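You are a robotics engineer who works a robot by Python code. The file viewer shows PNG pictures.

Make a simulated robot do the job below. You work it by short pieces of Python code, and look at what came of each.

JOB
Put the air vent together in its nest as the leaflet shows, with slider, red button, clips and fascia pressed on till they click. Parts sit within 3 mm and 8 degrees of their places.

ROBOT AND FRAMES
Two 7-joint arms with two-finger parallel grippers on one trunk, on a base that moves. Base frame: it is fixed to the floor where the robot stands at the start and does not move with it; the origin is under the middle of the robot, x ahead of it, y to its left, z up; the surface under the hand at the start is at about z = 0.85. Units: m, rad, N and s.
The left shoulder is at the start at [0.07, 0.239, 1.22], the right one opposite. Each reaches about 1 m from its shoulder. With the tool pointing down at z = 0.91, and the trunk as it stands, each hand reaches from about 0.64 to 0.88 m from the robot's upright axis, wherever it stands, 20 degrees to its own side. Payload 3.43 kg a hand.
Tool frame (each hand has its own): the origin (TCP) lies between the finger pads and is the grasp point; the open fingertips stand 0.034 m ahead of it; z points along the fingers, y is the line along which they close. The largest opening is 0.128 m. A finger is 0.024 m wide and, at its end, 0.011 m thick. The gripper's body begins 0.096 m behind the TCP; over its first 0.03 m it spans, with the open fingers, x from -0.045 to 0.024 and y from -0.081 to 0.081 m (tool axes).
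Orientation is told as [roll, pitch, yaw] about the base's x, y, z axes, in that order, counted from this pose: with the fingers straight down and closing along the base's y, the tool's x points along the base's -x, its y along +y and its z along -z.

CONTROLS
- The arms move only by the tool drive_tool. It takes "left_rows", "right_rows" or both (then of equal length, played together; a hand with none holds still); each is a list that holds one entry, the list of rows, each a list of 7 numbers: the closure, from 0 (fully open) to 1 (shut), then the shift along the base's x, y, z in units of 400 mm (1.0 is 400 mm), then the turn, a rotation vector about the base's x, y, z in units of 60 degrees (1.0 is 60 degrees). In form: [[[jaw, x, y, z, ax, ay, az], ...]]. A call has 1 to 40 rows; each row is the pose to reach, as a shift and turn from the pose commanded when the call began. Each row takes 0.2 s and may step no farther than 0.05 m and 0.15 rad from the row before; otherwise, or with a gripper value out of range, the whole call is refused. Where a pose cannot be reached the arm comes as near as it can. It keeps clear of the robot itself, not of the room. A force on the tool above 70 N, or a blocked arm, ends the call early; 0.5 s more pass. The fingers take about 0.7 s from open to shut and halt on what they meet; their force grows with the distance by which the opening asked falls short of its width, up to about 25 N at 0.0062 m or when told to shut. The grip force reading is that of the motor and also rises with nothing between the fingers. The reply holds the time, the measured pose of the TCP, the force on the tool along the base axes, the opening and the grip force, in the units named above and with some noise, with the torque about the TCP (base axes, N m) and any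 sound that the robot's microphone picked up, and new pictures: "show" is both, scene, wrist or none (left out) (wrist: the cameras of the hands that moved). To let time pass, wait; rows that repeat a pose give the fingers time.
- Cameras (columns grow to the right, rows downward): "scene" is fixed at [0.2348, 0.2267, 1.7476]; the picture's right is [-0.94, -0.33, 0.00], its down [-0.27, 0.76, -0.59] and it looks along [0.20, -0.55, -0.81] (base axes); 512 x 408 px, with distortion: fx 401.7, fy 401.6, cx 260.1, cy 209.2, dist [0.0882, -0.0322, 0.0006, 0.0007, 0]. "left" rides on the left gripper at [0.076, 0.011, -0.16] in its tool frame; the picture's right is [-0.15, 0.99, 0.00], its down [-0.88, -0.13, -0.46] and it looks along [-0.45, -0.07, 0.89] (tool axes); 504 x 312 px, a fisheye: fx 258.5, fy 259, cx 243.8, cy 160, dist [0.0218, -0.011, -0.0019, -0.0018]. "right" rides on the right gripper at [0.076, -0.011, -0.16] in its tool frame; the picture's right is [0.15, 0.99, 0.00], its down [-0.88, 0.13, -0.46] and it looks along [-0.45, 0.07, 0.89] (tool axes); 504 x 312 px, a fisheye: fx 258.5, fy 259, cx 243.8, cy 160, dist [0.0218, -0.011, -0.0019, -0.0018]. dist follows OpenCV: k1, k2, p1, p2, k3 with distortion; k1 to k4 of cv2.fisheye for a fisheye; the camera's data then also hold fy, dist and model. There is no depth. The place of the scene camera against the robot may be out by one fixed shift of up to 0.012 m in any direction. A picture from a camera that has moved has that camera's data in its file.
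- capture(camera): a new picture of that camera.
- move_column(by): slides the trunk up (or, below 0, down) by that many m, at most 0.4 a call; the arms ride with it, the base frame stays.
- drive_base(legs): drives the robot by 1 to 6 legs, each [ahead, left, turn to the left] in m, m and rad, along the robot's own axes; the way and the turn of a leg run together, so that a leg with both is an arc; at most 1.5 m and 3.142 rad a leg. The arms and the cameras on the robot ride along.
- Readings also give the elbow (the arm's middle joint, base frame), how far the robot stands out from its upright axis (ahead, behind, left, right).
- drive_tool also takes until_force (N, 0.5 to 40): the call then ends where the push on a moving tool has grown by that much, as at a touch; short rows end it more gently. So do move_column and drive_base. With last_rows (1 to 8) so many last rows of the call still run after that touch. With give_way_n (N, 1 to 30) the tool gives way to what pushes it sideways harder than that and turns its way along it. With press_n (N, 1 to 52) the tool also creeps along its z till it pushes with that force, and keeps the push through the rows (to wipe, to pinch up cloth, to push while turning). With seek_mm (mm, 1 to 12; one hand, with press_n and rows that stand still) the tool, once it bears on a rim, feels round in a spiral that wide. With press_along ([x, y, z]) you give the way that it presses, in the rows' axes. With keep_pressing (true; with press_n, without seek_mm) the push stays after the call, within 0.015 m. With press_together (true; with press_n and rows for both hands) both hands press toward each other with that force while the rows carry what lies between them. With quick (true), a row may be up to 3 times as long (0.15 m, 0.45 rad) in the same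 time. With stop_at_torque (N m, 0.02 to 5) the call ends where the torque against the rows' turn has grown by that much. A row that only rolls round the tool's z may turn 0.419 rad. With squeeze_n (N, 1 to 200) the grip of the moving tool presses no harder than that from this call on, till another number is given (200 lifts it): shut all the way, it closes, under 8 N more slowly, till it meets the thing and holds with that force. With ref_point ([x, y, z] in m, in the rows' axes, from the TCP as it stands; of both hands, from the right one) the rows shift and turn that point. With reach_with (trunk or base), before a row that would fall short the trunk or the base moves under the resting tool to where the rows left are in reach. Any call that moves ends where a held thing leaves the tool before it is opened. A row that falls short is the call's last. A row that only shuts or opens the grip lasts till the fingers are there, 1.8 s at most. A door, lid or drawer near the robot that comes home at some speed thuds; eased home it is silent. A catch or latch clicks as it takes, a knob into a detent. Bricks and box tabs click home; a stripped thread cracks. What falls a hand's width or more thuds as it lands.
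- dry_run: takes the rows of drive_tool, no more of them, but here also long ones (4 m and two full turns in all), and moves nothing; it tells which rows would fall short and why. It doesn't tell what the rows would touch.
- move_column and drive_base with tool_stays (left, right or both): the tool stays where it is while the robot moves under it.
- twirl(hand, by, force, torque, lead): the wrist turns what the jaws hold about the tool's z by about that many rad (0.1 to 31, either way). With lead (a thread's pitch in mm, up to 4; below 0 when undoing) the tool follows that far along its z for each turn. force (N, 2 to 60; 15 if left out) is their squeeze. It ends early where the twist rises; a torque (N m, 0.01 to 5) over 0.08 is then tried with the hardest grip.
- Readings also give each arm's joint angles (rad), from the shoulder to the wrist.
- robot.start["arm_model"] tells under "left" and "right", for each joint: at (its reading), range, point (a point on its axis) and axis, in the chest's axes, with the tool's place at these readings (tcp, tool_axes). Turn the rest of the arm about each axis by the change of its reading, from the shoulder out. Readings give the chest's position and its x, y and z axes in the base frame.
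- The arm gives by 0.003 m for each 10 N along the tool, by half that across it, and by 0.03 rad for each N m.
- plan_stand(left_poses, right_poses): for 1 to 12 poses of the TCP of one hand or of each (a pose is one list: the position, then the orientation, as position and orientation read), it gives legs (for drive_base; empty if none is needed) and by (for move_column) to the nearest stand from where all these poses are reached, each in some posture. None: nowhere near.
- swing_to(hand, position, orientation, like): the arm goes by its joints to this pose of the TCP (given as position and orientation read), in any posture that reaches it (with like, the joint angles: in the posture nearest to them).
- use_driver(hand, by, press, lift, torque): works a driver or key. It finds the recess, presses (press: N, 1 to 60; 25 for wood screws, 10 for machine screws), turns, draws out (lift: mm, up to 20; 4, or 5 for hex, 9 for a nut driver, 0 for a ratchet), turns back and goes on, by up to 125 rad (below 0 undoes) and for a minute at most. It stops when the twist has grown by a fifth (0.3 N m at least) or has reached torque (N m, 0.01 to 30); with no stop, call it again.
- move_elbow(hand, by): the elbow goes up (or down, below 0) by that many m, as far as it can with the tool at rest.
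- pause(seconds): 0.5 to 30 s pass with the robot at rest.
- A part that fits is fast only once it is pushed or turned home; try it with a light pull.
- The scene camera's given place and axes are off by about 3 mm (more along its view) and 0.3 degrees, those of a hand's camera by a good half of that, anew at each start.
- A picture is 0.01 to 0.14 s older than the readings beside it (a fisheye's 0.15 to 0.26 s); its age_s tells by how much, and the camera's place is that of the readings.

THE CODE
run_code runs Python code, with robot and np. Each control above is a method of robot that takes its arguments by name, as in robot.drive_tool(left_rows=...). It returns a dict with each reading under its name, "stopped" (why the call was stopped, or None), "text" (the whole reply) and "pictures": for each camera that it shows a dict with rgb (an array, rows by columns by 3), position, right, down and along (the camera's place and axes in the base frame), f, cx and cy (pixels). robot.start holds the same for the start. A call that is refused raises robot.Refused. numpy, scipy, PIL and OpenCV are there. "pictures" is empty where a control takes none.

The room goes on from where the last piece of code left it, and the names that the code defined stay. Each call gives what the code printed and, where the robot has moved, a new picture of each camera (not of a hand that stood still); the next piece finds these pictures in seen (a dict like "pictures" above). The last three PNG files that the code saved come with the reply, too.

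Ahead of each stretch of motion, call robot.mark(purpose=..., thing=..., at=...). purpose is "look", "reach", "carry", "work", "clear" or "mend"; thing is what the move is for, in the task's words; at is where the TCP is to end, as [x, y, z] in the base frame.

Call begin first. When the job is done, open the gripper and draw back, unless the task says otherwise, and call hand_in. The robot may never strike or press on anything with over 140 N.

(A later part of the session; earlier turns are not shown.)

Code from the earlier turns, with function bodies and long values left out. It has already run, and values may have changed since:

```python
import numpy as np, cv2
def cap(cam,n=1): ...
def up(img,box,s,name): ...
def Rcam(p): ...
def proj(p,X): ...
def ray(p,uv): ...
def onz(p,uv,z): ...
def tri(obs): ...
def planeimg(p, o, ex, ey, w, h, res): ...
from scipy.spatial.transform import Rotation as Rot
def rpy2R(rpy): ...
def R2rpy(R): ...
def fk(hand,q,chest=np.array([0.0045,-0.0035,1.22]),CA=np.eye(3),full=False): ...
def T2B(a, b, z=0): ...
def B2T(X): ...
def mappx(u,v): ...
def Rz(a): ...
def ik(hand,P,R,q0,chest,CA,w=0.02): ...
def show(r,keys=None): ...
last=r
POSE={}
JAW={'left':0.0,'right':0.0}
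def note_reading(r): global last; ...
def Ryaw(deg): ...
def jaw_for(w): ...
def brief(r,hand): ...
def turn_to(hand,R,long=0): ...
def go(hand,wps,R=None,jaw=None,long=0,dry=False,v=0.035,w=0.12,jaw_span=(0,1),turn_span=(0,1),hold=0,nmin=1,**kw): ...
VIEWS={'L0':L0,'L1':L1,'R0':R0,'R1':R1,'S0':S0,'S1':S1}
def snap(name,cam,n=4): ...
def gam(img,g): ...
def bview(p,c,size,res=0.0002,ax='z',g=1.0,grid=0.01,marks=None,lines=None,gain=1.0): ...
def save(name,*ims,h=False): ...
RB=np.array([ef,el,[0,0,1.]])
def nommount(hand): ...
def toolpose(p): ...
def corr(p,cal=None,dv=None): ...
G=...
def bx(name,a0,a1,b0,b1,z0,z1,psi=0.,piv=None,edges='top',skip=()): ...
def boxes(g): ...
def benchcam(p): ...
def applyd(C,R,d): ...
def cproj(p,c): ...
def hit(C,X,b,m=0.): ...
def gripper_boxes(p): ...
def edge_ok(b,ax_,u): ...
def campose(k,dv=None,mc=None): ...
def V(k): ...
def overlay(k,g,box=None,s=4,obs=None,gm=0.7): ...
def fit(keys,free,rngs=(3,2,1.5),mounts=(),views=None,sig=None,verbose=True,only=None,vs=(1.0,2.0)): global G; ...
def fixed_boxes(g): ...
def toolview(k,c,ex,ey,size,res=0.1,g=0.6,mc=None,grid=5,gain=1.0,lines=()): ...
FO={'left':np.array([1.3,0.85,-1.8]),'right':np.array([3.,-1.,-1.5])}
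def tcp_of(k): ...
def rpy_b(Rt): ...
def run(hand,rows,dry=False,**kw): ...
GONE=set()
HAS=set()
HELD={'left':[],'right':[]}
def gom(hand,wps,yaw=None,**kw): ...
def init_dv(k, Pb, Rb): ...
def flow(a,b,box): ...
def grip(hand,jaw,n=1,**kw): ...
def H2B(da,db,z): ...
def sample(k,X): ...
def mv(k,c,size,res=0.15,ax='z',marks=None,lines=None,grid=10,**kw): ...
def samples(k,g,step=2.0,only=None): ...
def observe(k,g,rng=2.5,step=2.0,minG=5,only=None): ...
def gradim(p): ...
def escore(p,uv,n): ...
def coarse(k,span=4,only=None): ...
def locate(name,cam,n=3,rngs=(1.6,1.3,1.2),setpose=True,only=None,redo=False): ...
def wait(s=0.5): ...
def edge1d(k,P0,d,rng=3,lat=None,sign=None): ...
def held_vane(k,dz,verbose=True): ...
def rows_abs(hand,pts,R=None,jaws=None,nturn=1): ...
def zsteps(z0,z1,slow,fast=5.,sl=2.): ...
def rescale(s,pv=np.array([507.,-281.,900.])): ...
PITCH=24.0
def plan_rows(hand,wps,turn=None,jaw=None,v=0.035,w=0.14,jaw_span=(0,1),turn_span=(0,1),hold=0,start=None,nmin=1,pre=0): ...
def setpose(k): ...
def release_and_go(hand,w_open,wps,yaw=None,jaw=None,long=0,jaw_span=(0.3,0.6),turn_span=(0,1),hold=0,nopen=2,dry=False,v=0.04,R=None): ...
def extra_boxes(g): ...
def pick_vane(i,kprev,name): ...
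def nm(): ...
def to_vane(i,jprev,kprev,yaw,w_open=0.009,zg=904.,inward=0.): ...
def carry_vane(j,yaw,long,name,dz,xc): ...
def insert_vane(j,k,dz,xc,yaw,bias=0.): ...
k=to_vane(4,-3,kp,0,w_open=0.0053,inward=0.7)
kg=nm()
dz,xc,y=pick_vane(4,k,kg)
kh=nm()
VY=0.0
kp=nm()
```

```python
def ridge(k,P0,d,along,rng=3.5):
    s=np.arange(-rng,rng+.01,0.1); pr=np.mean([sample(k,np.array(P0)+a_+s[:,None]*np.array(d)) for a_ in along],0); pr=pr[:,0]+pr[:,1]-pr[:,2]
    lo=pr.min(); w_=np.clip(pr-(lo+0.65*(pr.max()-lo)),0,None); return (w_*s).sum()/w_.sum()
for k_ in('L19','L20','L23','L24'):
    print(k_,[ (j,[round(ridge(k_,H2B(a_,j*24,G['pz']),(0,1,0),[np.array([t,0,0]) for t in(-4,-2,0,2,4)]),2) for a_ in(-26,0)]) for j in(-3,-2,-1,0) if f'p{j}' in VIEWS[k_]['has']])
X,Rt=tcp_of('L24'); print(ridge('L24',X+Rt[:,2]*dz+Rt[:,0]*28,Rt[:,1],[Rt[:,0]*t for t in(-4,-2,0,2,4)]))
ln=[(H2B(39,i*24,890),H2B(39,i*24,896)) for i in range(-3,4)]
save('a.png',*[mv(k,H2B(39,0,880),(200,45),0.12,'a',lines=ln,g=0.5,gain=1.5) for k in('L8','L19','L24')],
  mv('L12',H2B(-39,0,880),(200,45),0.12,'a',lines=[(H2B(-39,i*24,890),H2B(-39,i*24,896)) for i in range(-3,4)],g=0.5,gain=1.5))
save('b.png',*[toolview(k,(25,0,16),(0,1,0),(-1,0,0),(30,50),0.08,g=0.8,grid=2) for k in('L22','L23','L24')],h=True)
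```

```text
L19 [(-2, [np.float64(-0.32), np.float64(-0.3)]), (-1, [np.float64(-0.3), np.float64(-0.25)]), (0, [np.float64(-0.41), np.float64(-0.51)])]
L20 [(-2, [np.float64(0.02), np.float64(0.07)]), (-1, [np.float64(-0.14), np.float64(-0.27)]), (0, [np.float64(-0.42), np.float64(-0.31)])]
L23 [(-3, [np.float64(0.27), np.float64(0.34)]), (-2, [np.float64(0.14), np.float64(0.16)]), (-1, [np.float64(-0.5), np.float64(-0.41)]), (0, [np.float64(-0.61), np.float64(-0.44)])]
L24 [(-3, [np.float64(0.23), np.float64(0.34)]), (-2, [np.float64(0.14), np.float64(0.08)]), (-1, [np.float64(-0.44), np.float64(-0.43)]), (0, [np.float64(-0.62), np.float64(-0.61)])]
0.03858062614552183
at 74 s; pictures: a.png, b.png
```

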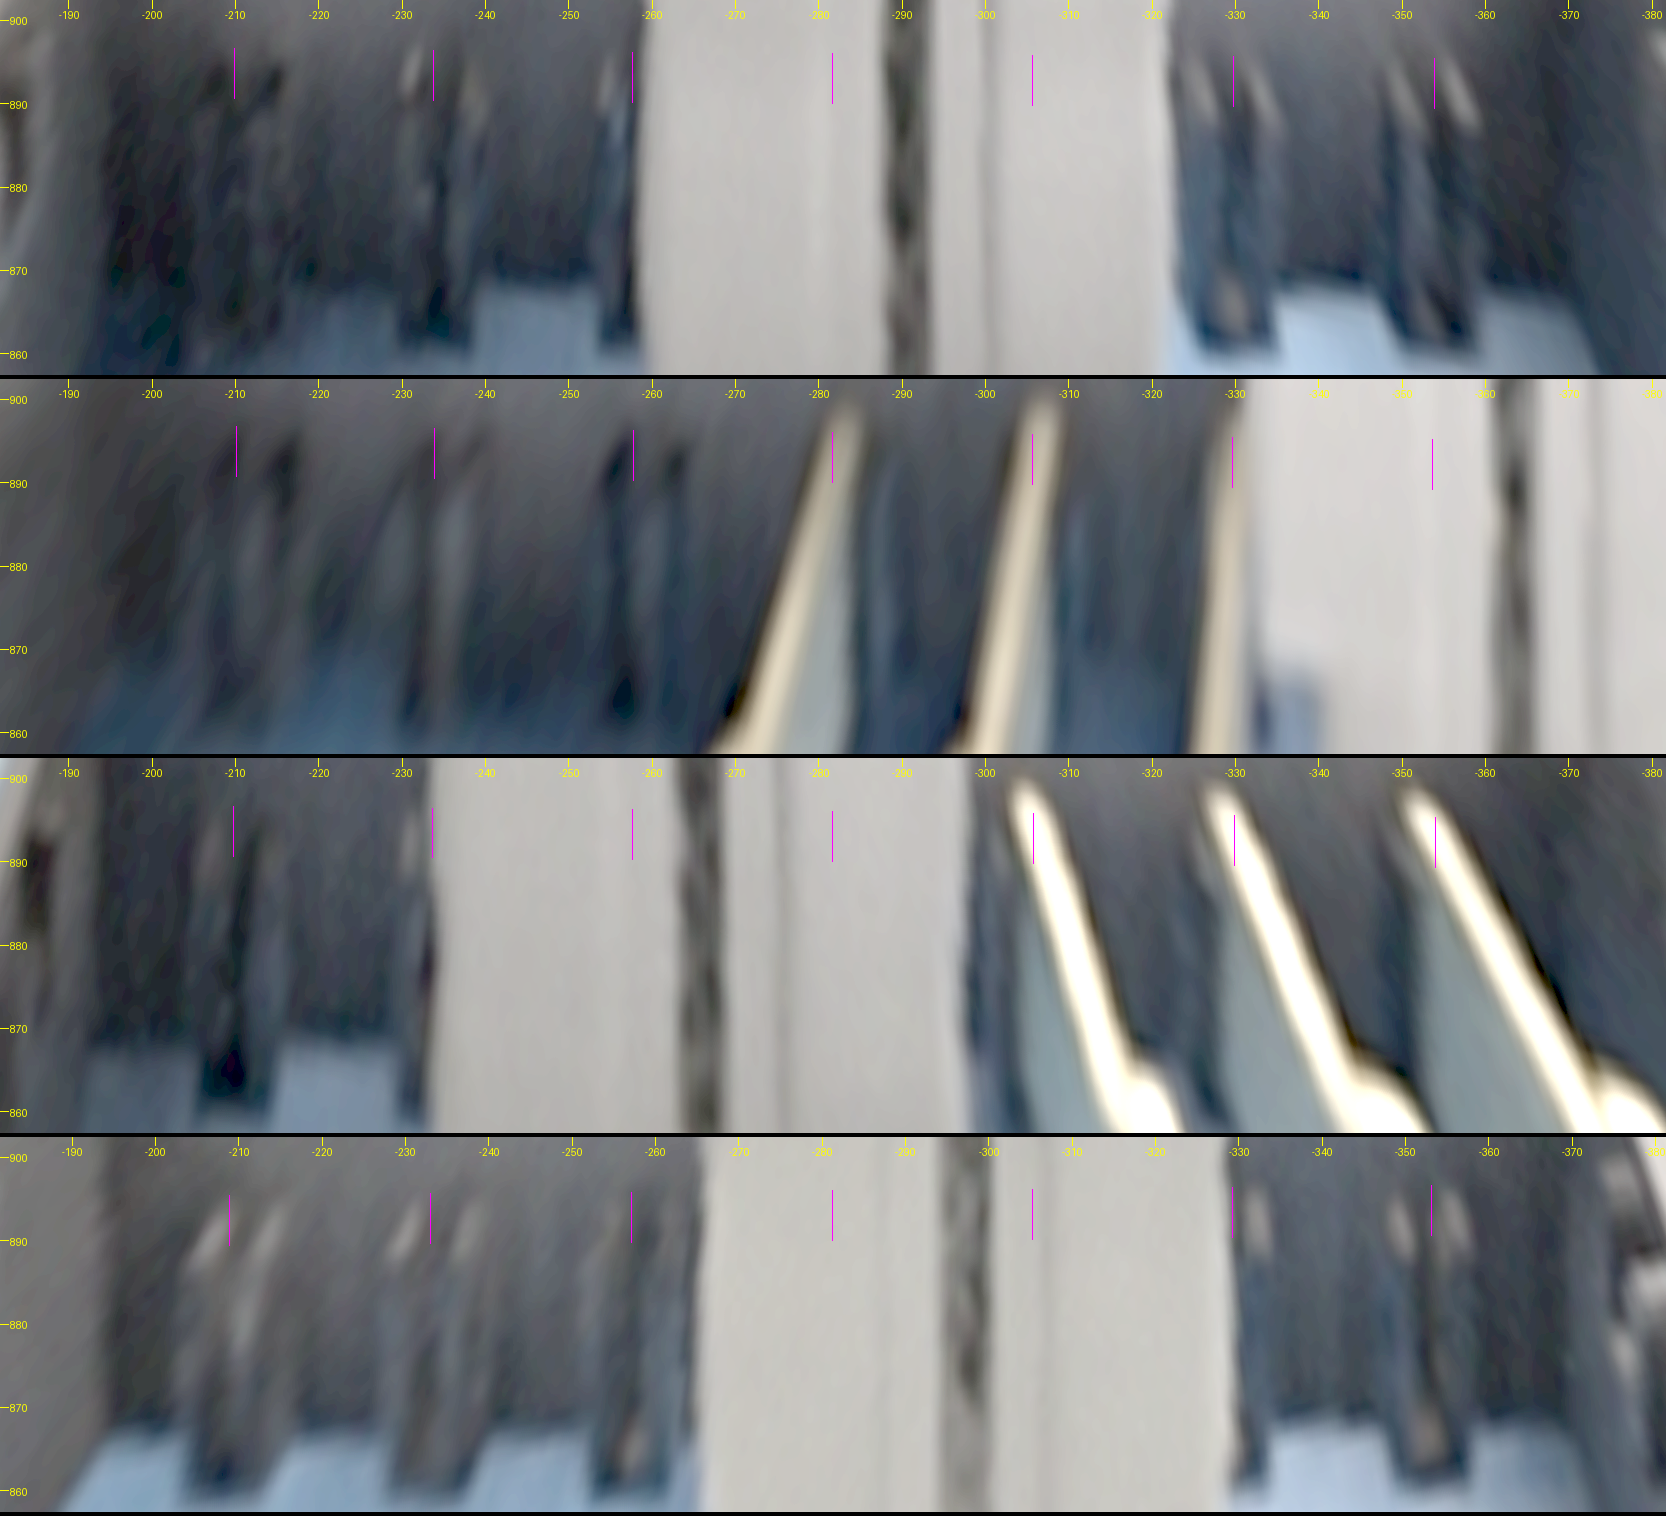

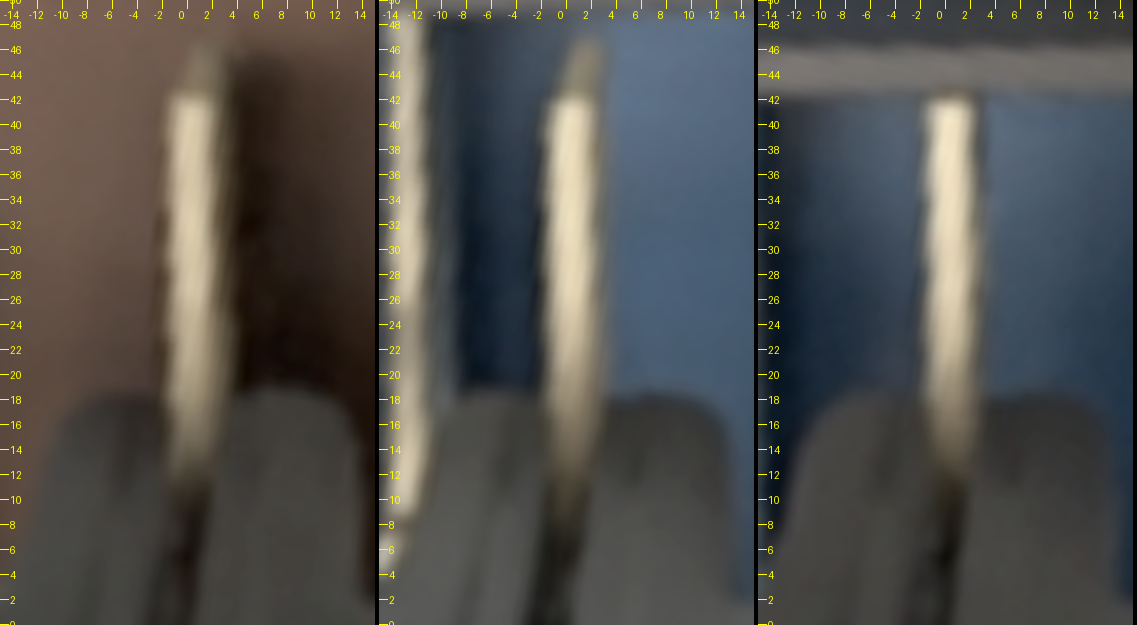

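```python
PITCH=23.83; SOFF=-0.3
def extra_boxes(g):
    B=[]
    for j in range(-3,4):
        bb=g['hb']+SOFF+j*PITCH
        b=bx(f'p{j}',g['ha']-g['vL']/2,g['ha']+g['vL']/2,bb-g['vT']/2,bb+g['vT']/2,g['pz']-30,g['pz'],np.radians(g['hpsi']),(g['ha'],g['hb']),'longa'); b['need']=True; B.append(b)
    return B
def insert_vane(j,k,dz,xc,yaw,bias=0.,lift=-1.5):
    X,Rt=tcp_of(k); setpose(k)
    bot=X+Rt@np.array([xc,VY,dz+30]); d=H2B(0,SOFF+j*PITCH+bias,0)-bot; d[2]=0; print('shift',d.round(2))
    xy=X+d; b0=dz+30
    zend=864.0+b0-1.0
    zs=zsteps(X[2]+lift,zend,[(G['hz']+b0+1.5,G['hz']+b0-1.5),((900 if abs(j)==3 else 893)+b0,886+b0),(zend+4,0)],sl=2.5)
    if zs[-2]-zs[-1]<0.7: zs.pop(-2)
    pts=[(xy[0],xy[1],X[2]+lift)]+[(xy[0],xy[1],z) for z in zs]
    R=Rot.from_rotvec([0,0,np.radians(((yaw+G['hpsi'])-rpy_b(RB@POSE['left'][1])[2]+180)%360-180)]).as_matrix()@POSE['left'][1]
    r=run('left',rows_abs('left',pts,R),until_force=4)
    z=B2T(np.array(r['left_position']))[2]*1000+2.2
    POSE['left']=(T2B(xy[0],xy[1],z)/1000,POSE['left'][1])
    print('vane bottom about',round(z-b0,1))
    return z-b0
zb=insert_vane(1,'L24',dz,xc,0,lift=0.)
kp=nm(); locate(kp,'left',n=2,setpose=False)
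print(tcp_of(kp)[0][2]-dz-30)
```

```text
shift [ 0.15 -0.79  0.  ]
t=75.8 left bench=[ 0.5084 -0.258   0.9111] rp=[0.    0.001] yaw=-0.32 F=[-0.8  0.1 -0.8] M=[-0.   -0.03  0.02] w=0.002 g=25.4 stop=None
   > left joints allow a turn about the tool's z of: [1.571, -4.538]
vane bottom about 865.5
L25 TCP [ 506.48 -257.48  914.66] rpy [ 0.08  0.3  -0.3 ] | reckoned [ 506.71 -257.85  913.3 ] [-0.03  0.14 -0.3 ] n 1138 / 1173 med 0.18
866.874231982174
at 76 s; pictures: scene, left
```

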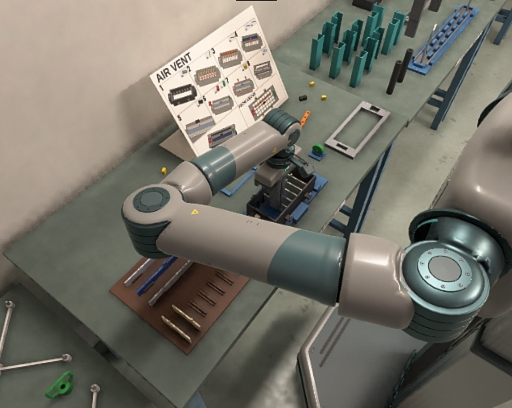

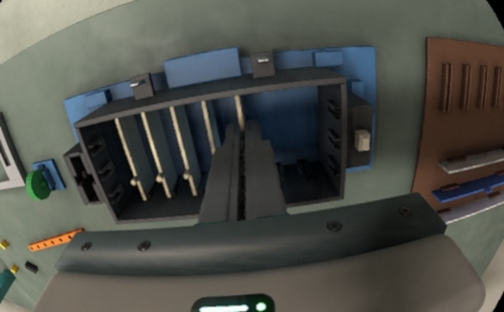

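```python
def pick_vane(i,kprev,name):
    X,Rt=tcp_of(kprev); ex,ey,ez=Rt.T; top=X+ez*(X[2]-G['vz'])
    y=ridge(kprev,top+ex*32,ey,[ex*t for t in np.arange(-6,6.1,1.5)],5)
    d=ey*y; d[0]=0; d[2]=0; print('centring',d.round(2),'model',round(G[f'vb{i}']-X[1],2))
    if np.linalg.norm(d)<0.5: d*=0
    row=[1.0]+[float(c) for c in T2B(*d)/400]+[0,0,0]
    r=run('left',[[JAW['left']]+row[1:],row,row,row] if d.any() else [row]*3)
    GONE.add(f'v{i}'); HELD['left']=[(-43,43,-3,3,8,50)]
    locate(name,'left',n=3)
    dz=tcp_of(name)[0][2]-G['vz']; xc,y,_=held_vane(name,dz)
    return dz,xc,y
def to_vane(i,jprev,kprev,yaw,w_open=0.009,zg=904.,inward=0.,down=0.,zset=None):
    z0=POSE['left'][0][2]; setpose(kprev)
    if zset is not None: POSE['left'][0][2]=zset/1000
    X=B2T(POSE['left'][0])*1000
    tgt=np.array([G[f'va{i}'],G[f'vb{i}'],zg]); aim=tgt+[0,0.5,0]
    robot.mark(purpose='reach',thing='next vane',at=list(T2B(*tgt)/1000))
    mid=X*0.7+aim*0.3; mid[2]=978; mid2=X*0.18+aim*0.82; mid2[2]=970
    j=jaw_for(w_open); JAW['left']=j; sh=np.array([0,inward,-down])
    rows=plan_rows('left',[T2B(*x)/1000 for x in [X+sh+[0,0,20],X+sh+[0,0,42],X+[0,5,62],mid,mid2,aim+[0,-2,40],aim+[0,0,22],aim]],turn_to('left',Ryaw(yaw+G['tpsi'])),jaw_for(0.014),0.04,0.14,(0.3,0.6),(0.2,0.8),start=POSE['left'][0]+T2B(*sh)/1000)
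    d=T2B(*sh)/400
    rows=([[1.0,0,0,0,0,0,0]]*2 if down else [])+[[j,0,0,0,0,0,0]]*2+rows
    rows=[[r_[0]]+[float(c) for c in np.array(r_[1:4])+d]+r_[4:] for r_ in rows]
    run('left',rows)
    HELD['left']=[]; HAS.add(f'p{jprev}')
    k=nm(); locate(k,'left',n=2,setpose=False); return k
def carry_vane(j,yaw,long,name,dz,xc):
    X=B2T(POSE['left'][0])*1000; sg=-1 if abs(yaw)<90 else 1
    tgt=H2B(-sg*xc,SOFF+j*PITCH,G['hz']+5+30+dz)
    robot.mark(purpose='carry',thing='vane',at=list(T2B(tgt[0],tgt[1],G['pz']+dz)/1000))
    e=dz-18
    wps=[X+[0,0,26],X+[2,-8,58],X*0.6+tgt*0.4,X*0.12+tgt*0.88,tgt]; wps[2][2]=991+e; wps[3][2]=989+e
    gom('left',wps,yaw=yaw+G['hpsi'],long=long,hold=3,turn_span=(0.16,0.86) if long else (0.15,0.8),v=0.04)
    locate(name,'left',n=3)
    return held_vane(name,dz)
k=to_vane(6,1,kp,0,zg=908.,down=1.5,zset=913.6)
kg=nm(); dz,xc,y=pick_vane(6,k,kg)
assert 0.001<last['left_width']<0.004
save('b.png',overlay(kg,G,(0,20,480,230),3.5))
kh=nm(); res_=carry_vane(3,0,0,kh,dz,xc)
print(H2B(0,SOFF+3*PITCH,0),dz)
save('a.png',overlay(kh,G,(20,20,400,230),4.5))
```

```text
t=80.9 left bench=[0.4919 0.1444 0.9049] rp=[-0.005  0.   ] yaw=-0.43 F=[-0.6 -0.1 -0.4] M=[ 0.02 -0.03  0.03] w=0.0142 g=0.1 stop=None
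   > left joints allow a turn about the tool's z of: [0.698, -5.236]
L26 TCP [487.88 145.32 907.1 ] rpy [-0.34 -0.04 -0.31] | reckoned [489.24 144.39 908.  ] [ 0.    0.   -0.33] n 343 / 404 med 0.12
centring [ 0.   -1.27  0.  ] model -1.43
t=81.9 left bench=[0.491  0.1438 0.9046] rp=[ 0.003 -0.005] yaw=-0.43 F=[-0.4  1.2  0.6] M=[ 0.1  -0.02  0.  ] w=0.002 g=25.3 stop=None
   > left_mean force: [1.37, 1.65, 0.14]
   > right_mean force: [0.05, -0.15, 0.04]
   > left joints allow a turn about the tool's z of: [0.698, -5.236]
L27 TCP [486.23 143.77 908.84] rpy [ 0.29 -0.22 -0.39] | reckoned [489.24 143.12 908.  ] [ 0.    0.   -0.33] n 257 / 305 med 0.11
L27 vane in hand: x -0.95 y -0.16 [-0.08 -0.18 -0.17 -0.19 -0.2 ] top centre [487.26 143.72 886.06] bottom centre [487.37 143.87 856.06]
t=85.7 left bench=[ 0.5108 -0.2107  0.9736] rp=[-0.004 -0.001] yaw=-0.43 F=[ 0.1  0.1 -0.5] M=[-0.03  0.   -0.01] w=0.002 g=24.9 stop=None
   > left_mean force: [0.23, 0.02, 0.2]
   > right_mean force: [0.14, 0.27, 0.04]
   > left joints allow a turn about the tool's z of: [1.396, -4.538]
L28 TCP [ 509.58 -211.69  976.85] rpy [-0.25  0.06 -0.26] | reckoned [ 510.84 -210.71  973.6 ] [ 0.   0.  -0.3] n 1387 / 1421 med 0.19
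L28 vane in hand: x -1.00 y -0.13 [-0.07 -0.11 -0.15 -0.18 -0.14] top centre [ 510.55 -211.92  954.07] bottom centre [ 510.52 -212.05  924.07]
[ 507.19478382 -210.26397718    0.        ] 22.777703325368748
at 86 s; pictures: scene, left, b.png, a.png
```

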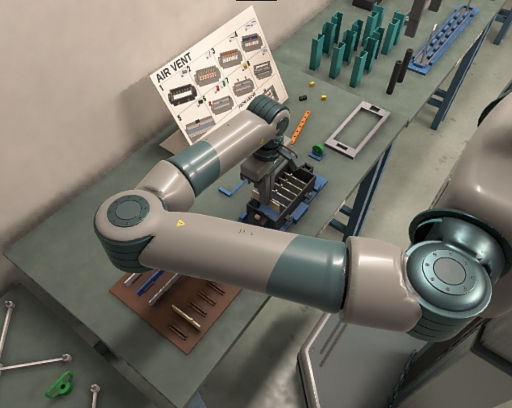

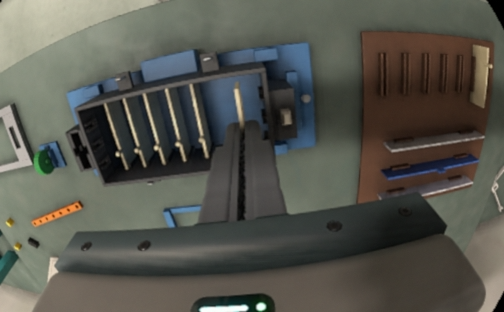

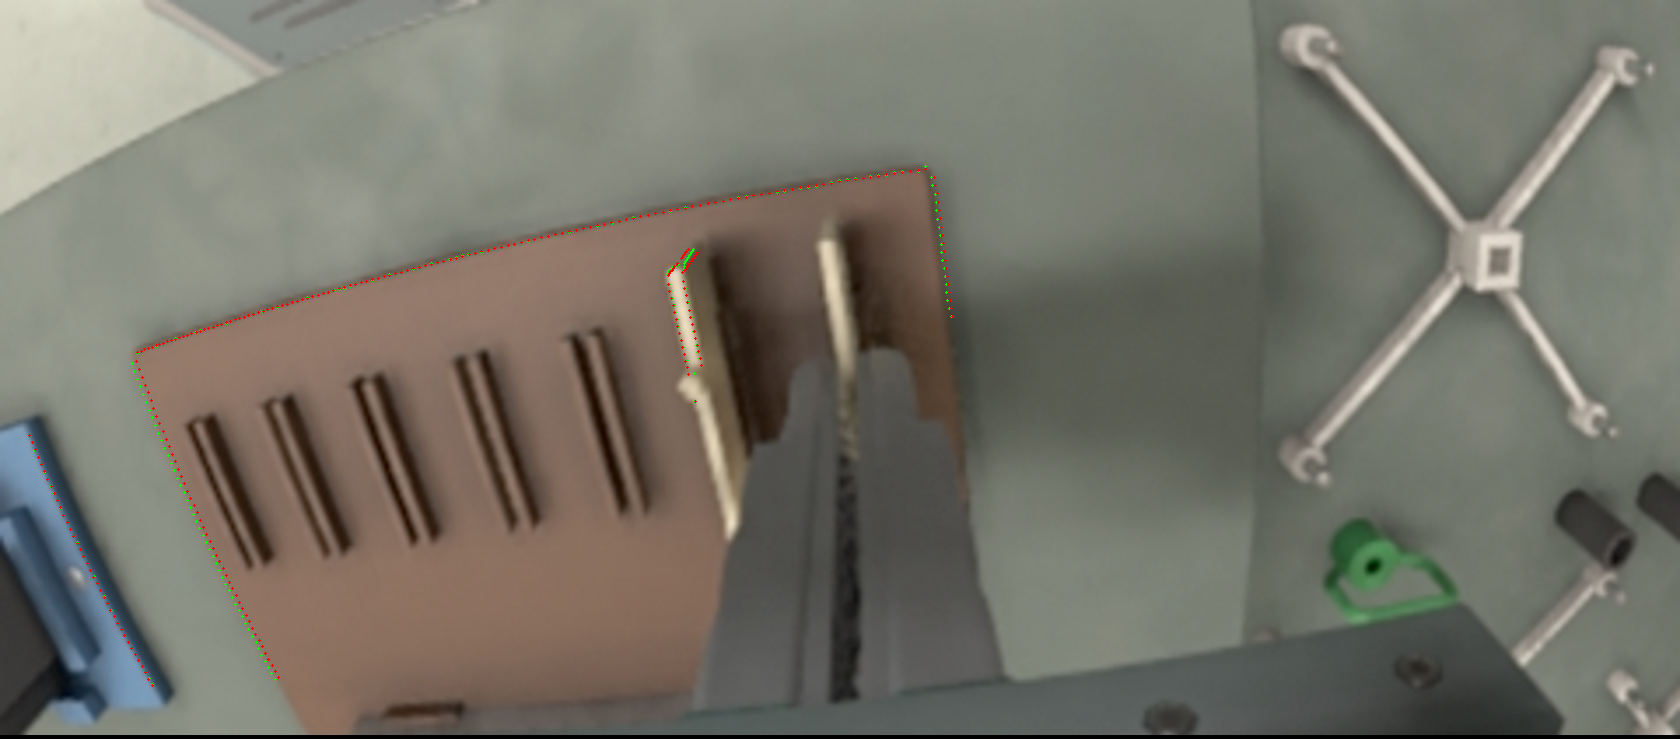

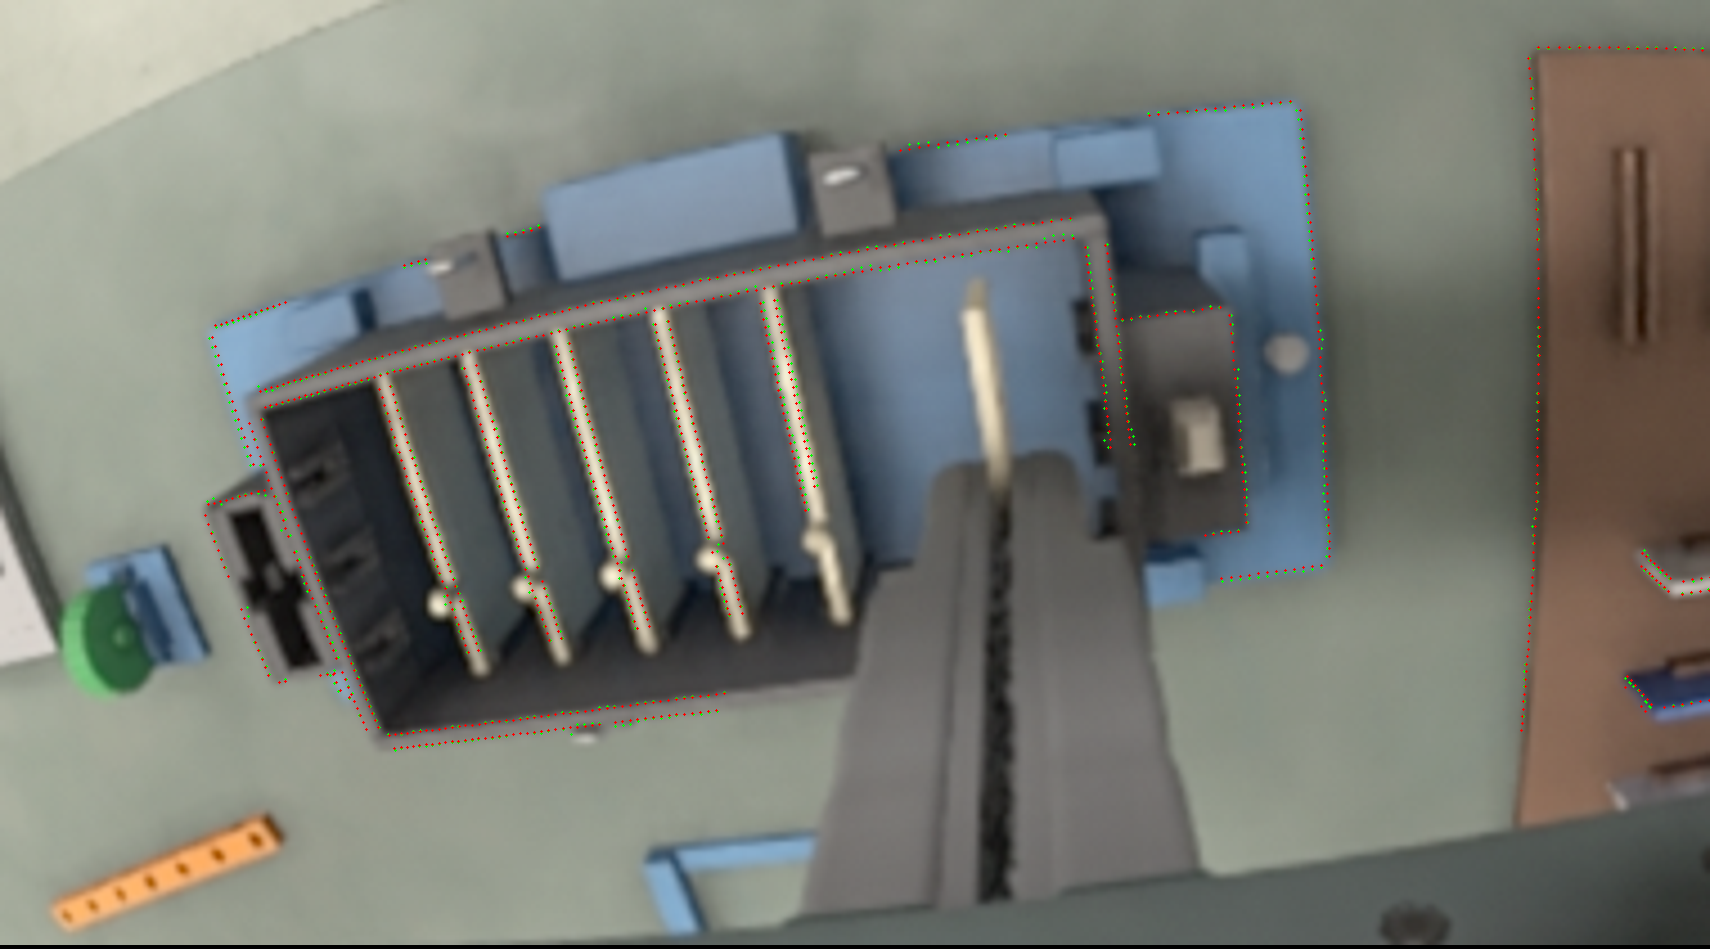

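```python
dz=22.0; xc,_,_=held_vane(kh,dz)
zb=insert_vane(3,kh,dz,xc,0,bias=-0.1,lift=0.)
kp=nm(); locate(kp,'left',n=2,setpose=False)
print(tcp_of(kp)[0][2]-dz-30)
save('a.png',overlay(kp,G,(0,20,400,230),4.5))
```

```text
L28 vane in hand: x -0.85 y -0.08 [-0.02 -0.06 -0.1  -0.14 -0.1 ] top centre [ 510.4  -211.87  954.85] bottom centre [ 510.37 -212.    924.85]
shift [-3.18  1.56  0.  ]
t=87.3 left bench=[ 0.5086 -0.2095  0.9686] rp=[-0.004 -0.003] yaw=-0.43 F=[-0.3  0.   0.1] M=[0.01 0.   0.01] w=0.002 g=24.8 stop=stopped in row 5 (left hand): the force on the tool changed by as much as was asked; the commanded pose now lies on the row's line, as far along as the tool got
   > left joints allow a turn about the tool's z of: [1.396, -4.538]
   > stopped in row 5 (left hand): the force on the tool changed by as much as was asked; the commanded pose now lies on the row's line, as far along as the tool got
vane bottom about 918.8
L29 TCP [ 506.52 -209.49  970.37] rpy [-0.26  0.13 -0.23] | reckoned [ 506.4  -210.13  970.8 ] [-0.08  0.02 -0.3 ] n 1323 / 1356 med 0.19
918.3696200470691
at 87 s; pictures: scene, left, a.png
```

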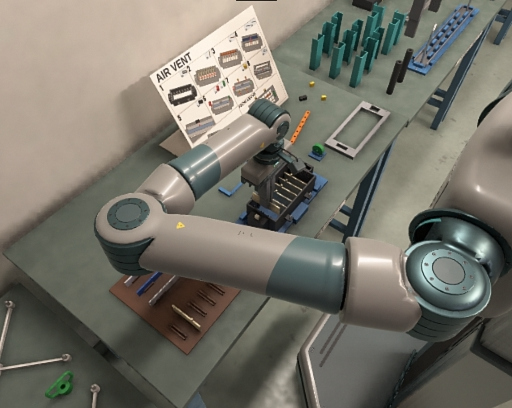

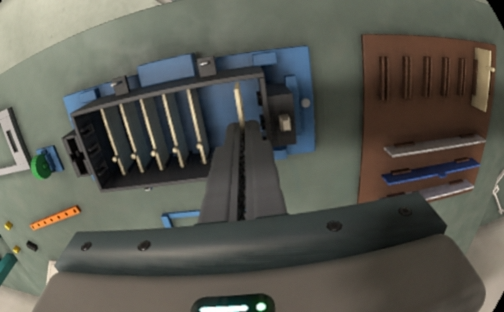

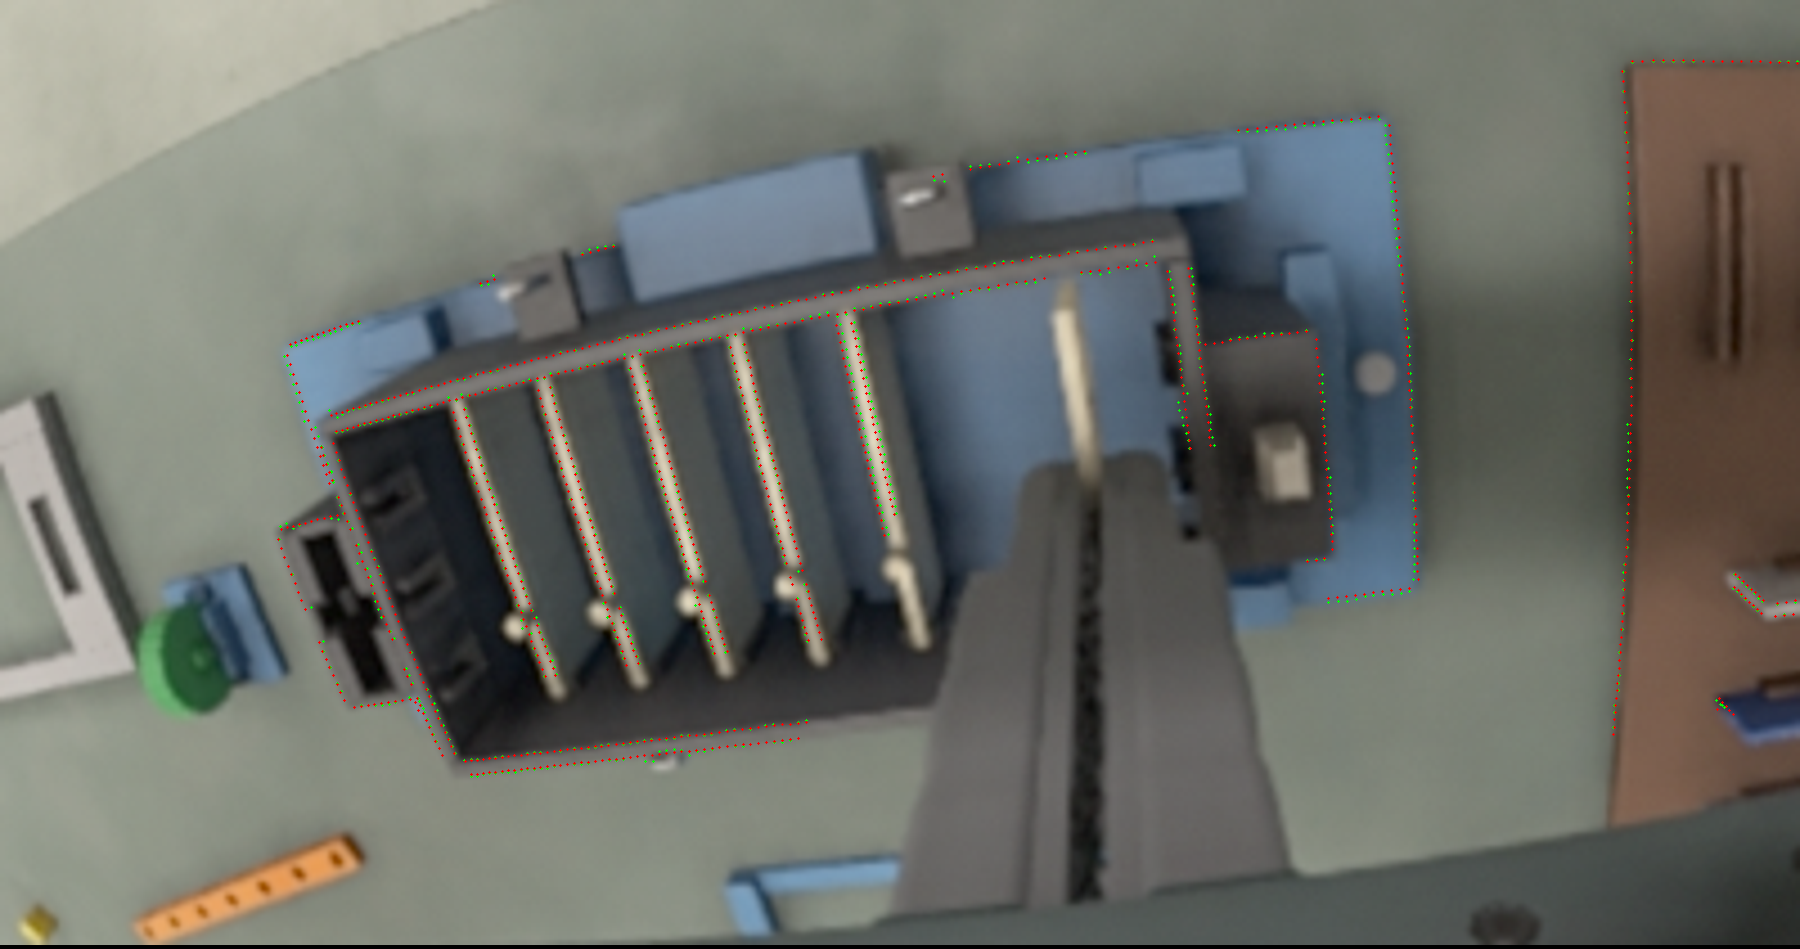

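```python
held_vane(kp,dz)
save('b.png',*[toolview(k,(38,0,z_),(0,1,0),(-1,0,0),(16,24),0.04,g=0.8,grid=2) for z_ in(20.2,) for k in(kg,kh,kp,'L19')],h=True)
save('c.png',*[toolview(k,(38,0,50.2),(0,1,0),(-1,0,0),(16,24),0.04,g=0.8,grid=2) for k in(kg,kh,kp,'L19')],h=True)
for k_ in('L7','L15','L19','L23',kh,kp):
    X,Rt=tcp_of(k_); db=X[1]-G['hb']
    print(k_,[round(edge1d(k_,H2B(-41.8,db+o_,G['hz']),(1,0,0),1.8,[np.array([0,t,0]) for t in(-2,-1,0,1,2)])[0],2) for o_ in(-10,-6,6,10)])
```

```text
L29 vane in hand: x -0.95 y -0.10 [-0.04 -0.1  -0.12 -0.16 -0.1 ] top centre [ 507.42 -209.69  948.37] bottom centre [ 507.35 -209.83  918.37]
L7 [np.float64(0.1), np.float64(0.35), np.float64(0.05), np.float64(-0.0)]
L15 [np.float64(0.45), np.float64(0.45), np.float64(0.3), np.float64(0.25)]
L19 [np.float64(-0.25), np.float64(-0.35), np.float64(-0.75), np.float64(-1.0)]
L23 [np.float64(-0.15), np.float64(-0.4), np.float64(0.05), np.float64(0.15)]
L28 [np.float64(0.25), np.float64(0.1), np.float64(0.45), np.float64(-1.1)]
L29 [np.float64(0.1), np.float64(0.3), np.float64(0.6), np.float64(-1.1)]
at 87 s; pictures: b.png, c.png
```

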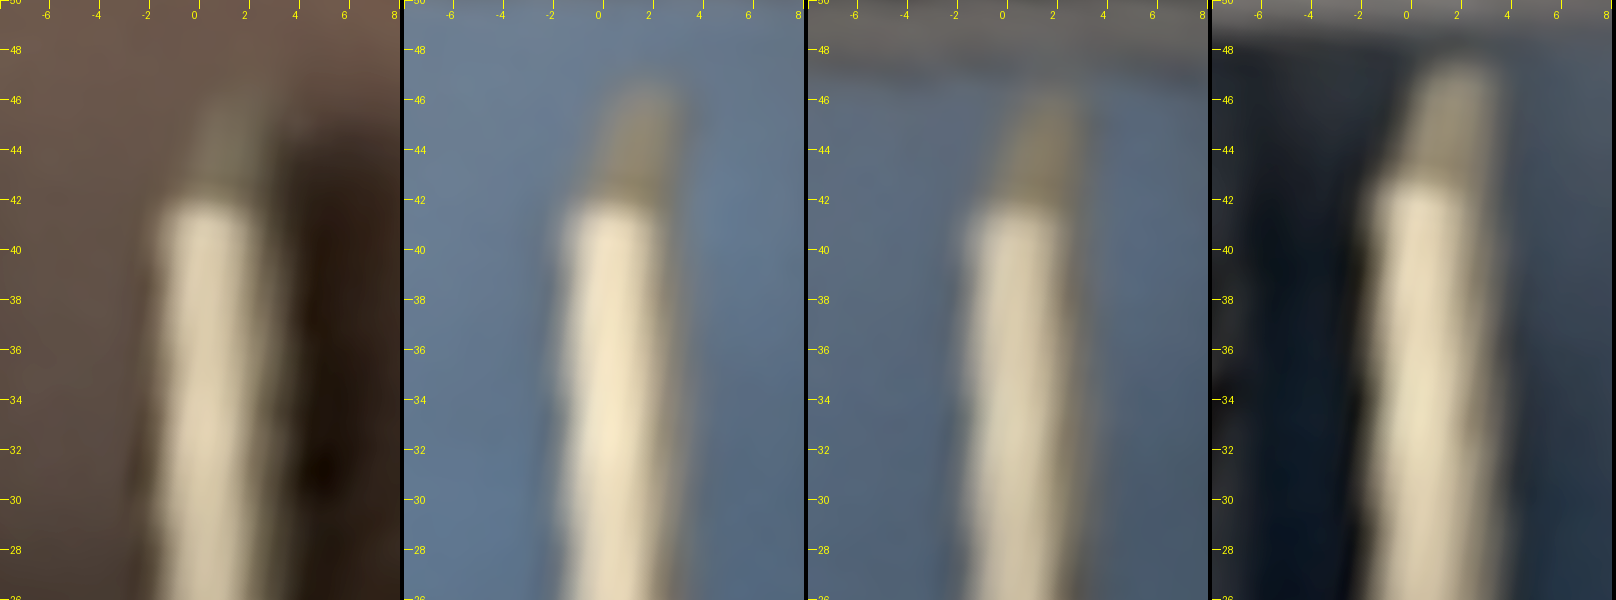

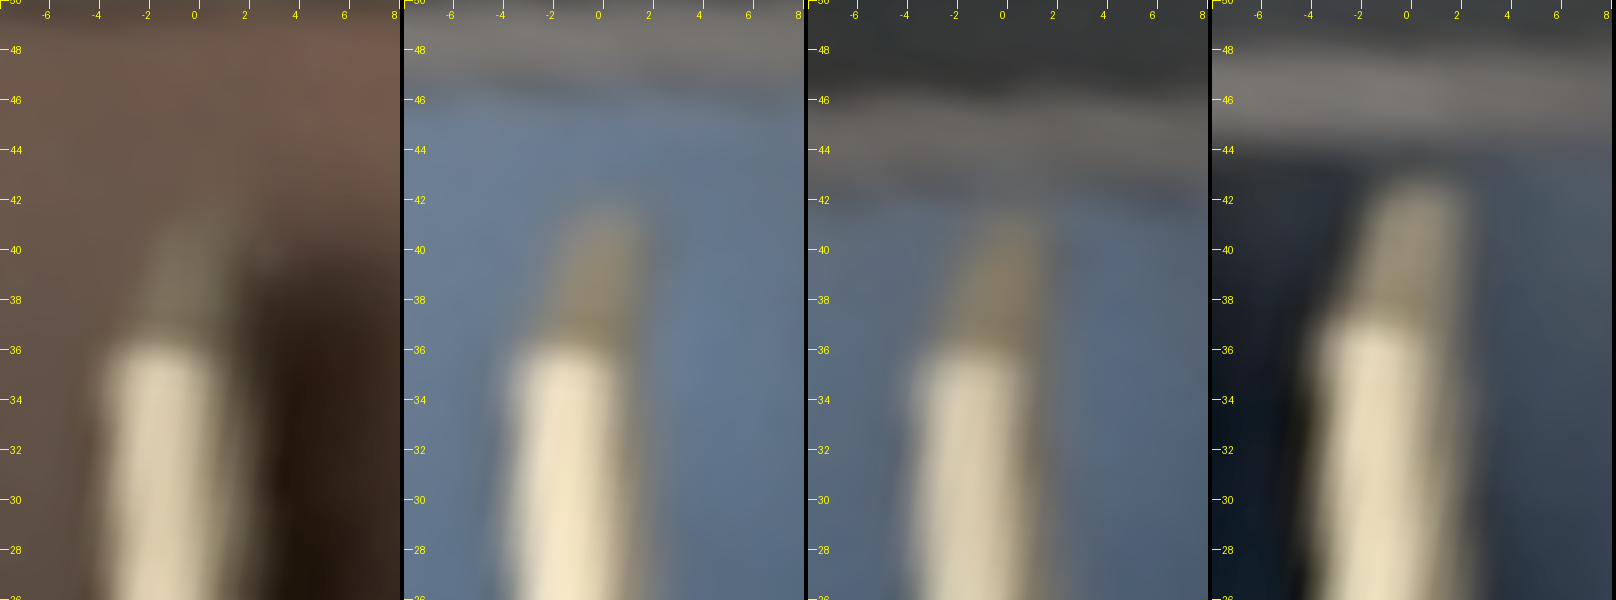

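```python
zb=insert_vane(3,kp,dz,-1.3,0,bias=-0.1,lift=0.3)
kp=nm(); locate(kp,'left',n=2,setpose=False)
print(tcp_of(kp)[0][2]-dz-30)
save('a.png',overlay(kp,G,(0,20,400,230),4.5))
```

```text
shift [-0.51 -0.64  0.  ]
t=90.4 left bench=[ 0.5074 -0.2099  0.9367] rp=[ 0.001 -0.009] yaw=-0.26 F=[1.2 1.1 0.3] M=[ 0.06 -0.08 -0.05] w=0.002 g=24.7 stop=stopped in row 13 (left hand): the force on the tool changed by as much as was asked; the commanded pose now lies on the row's line, as far along as the tool got
   > left joints allow a turn about the tool's z of: [1.396, -4.538]
   > stopped in row 13 (left hand): the force on the tool changed by as much as was asked; the commanded pose now lies on the row's line, as far along as the tool got
vane bottom about 886.9
L30 TCP [ 505.89 -209.87  938.51] rpy [-0.12 -0.16 -0.21] | reckoned [ 506.01 -210.12  938.9 ] [-0.13  0.05 -0.3 ] n 1354 / 1388 med 0.19
886.5093280845699
at 90 s; pictures: scene, left, a.png
```

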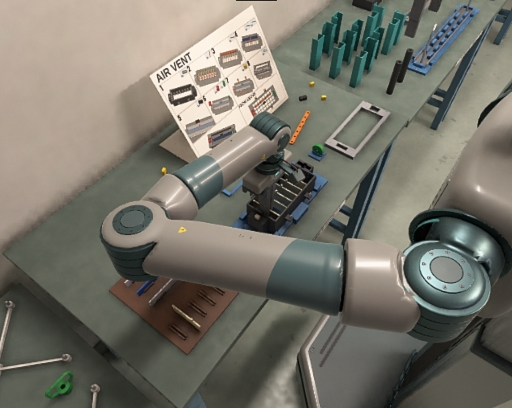

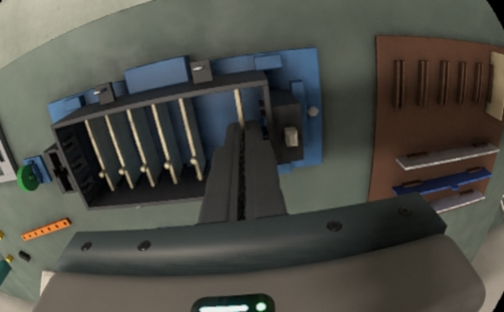

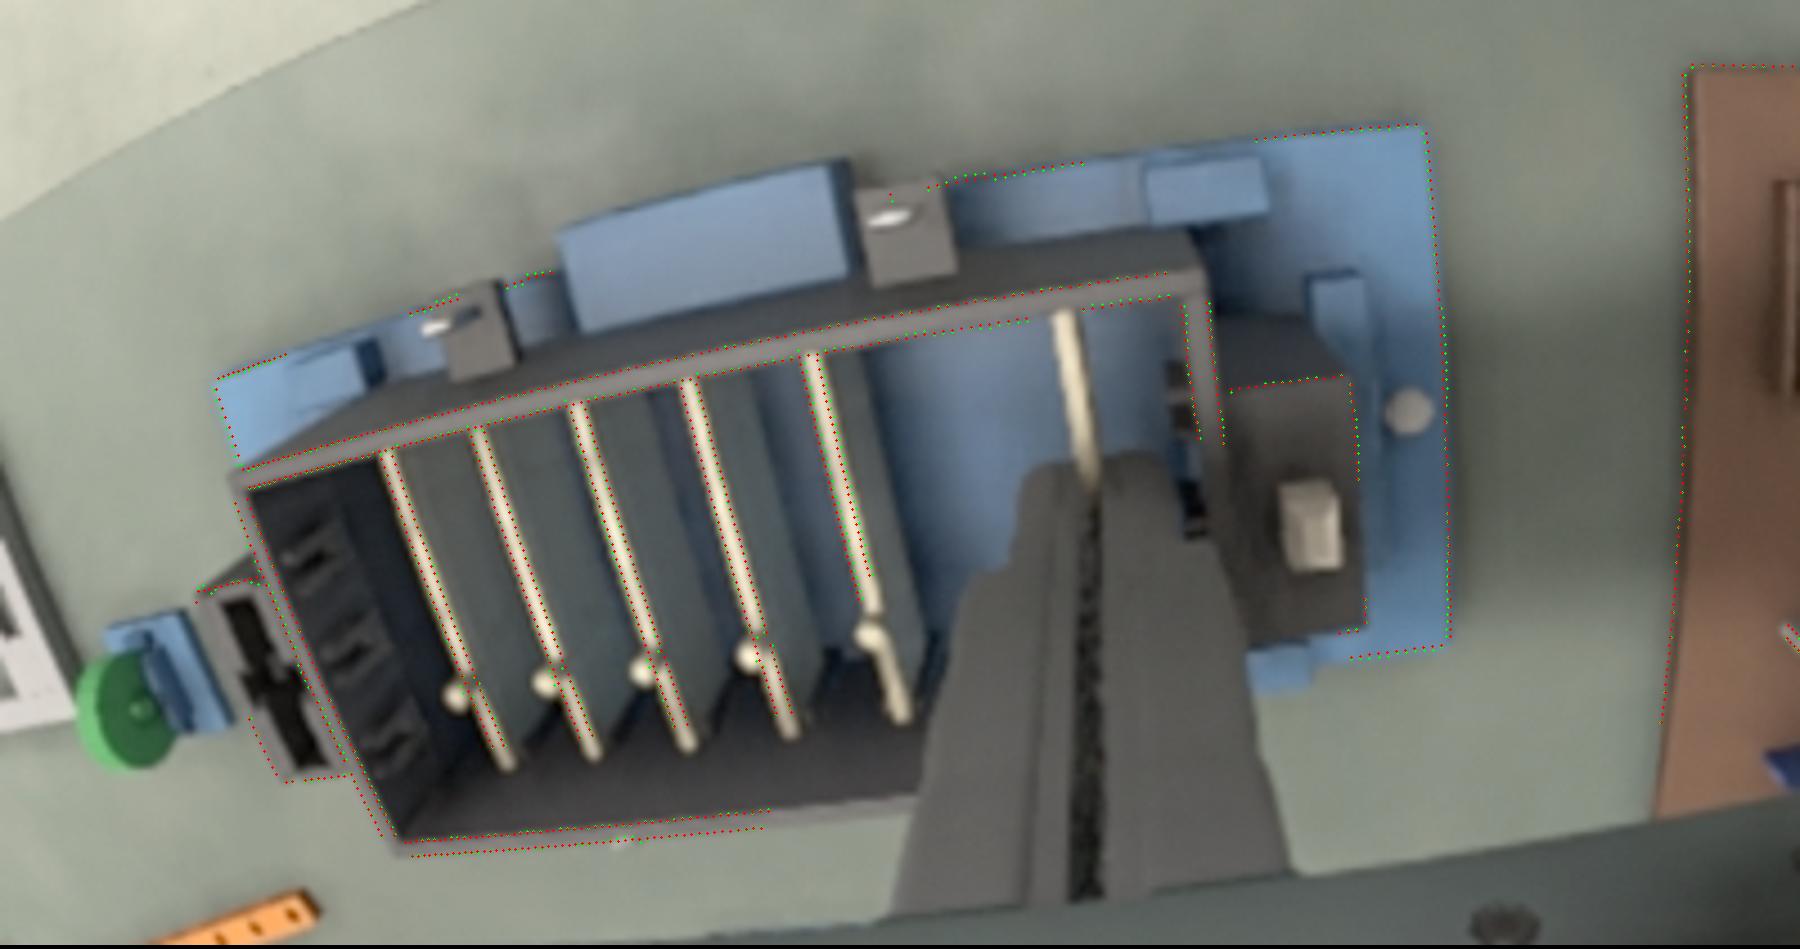

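```python
setpose(kp); X=B2T(POSE['left'][0])*1000
pts=[(X[0]+0.3,X[1]-0.1,z) for z in (X[2]-1.5,X[2]-3.5,X[2]-6,X[2]-10,X[2]-14,X[2]-18,X[2]-20.5,X[2]-22.5,X[2]-24)]
r=run('left',rows_abs('left',pts),until_force=7)
kp=nm(); locate(kp,'left',n=2,setpose=False)
print(tcp_of(kp)[0][2]-dz-30)
save('a.png',overlay(kp,G,(0,20,400,230),4.5))
```

```text
t=92.5 left bench=[ 0.5085 -0.2109  0.9123] rp=[-0.004  0.   ] yaw=-0.38 F=[-0.4  0.7  1.4] M=[-0.   -0.03 -0.01] w=0.002 g=24.7 stop=None
   > left joints allow a turn about the tool's z of: [1.571, -4.538]
L31 TCP [ 506.23 -209.89  916.33] rpy [-0.39  0.31 -0.32] | reckoned [ 506.19 -209.97  914.51] [-0.13 -0.01 -0.23] n 1161 / 1201 med 0.21
864.3317145549265
at 92 s; pictures: scene, left, a.png
```

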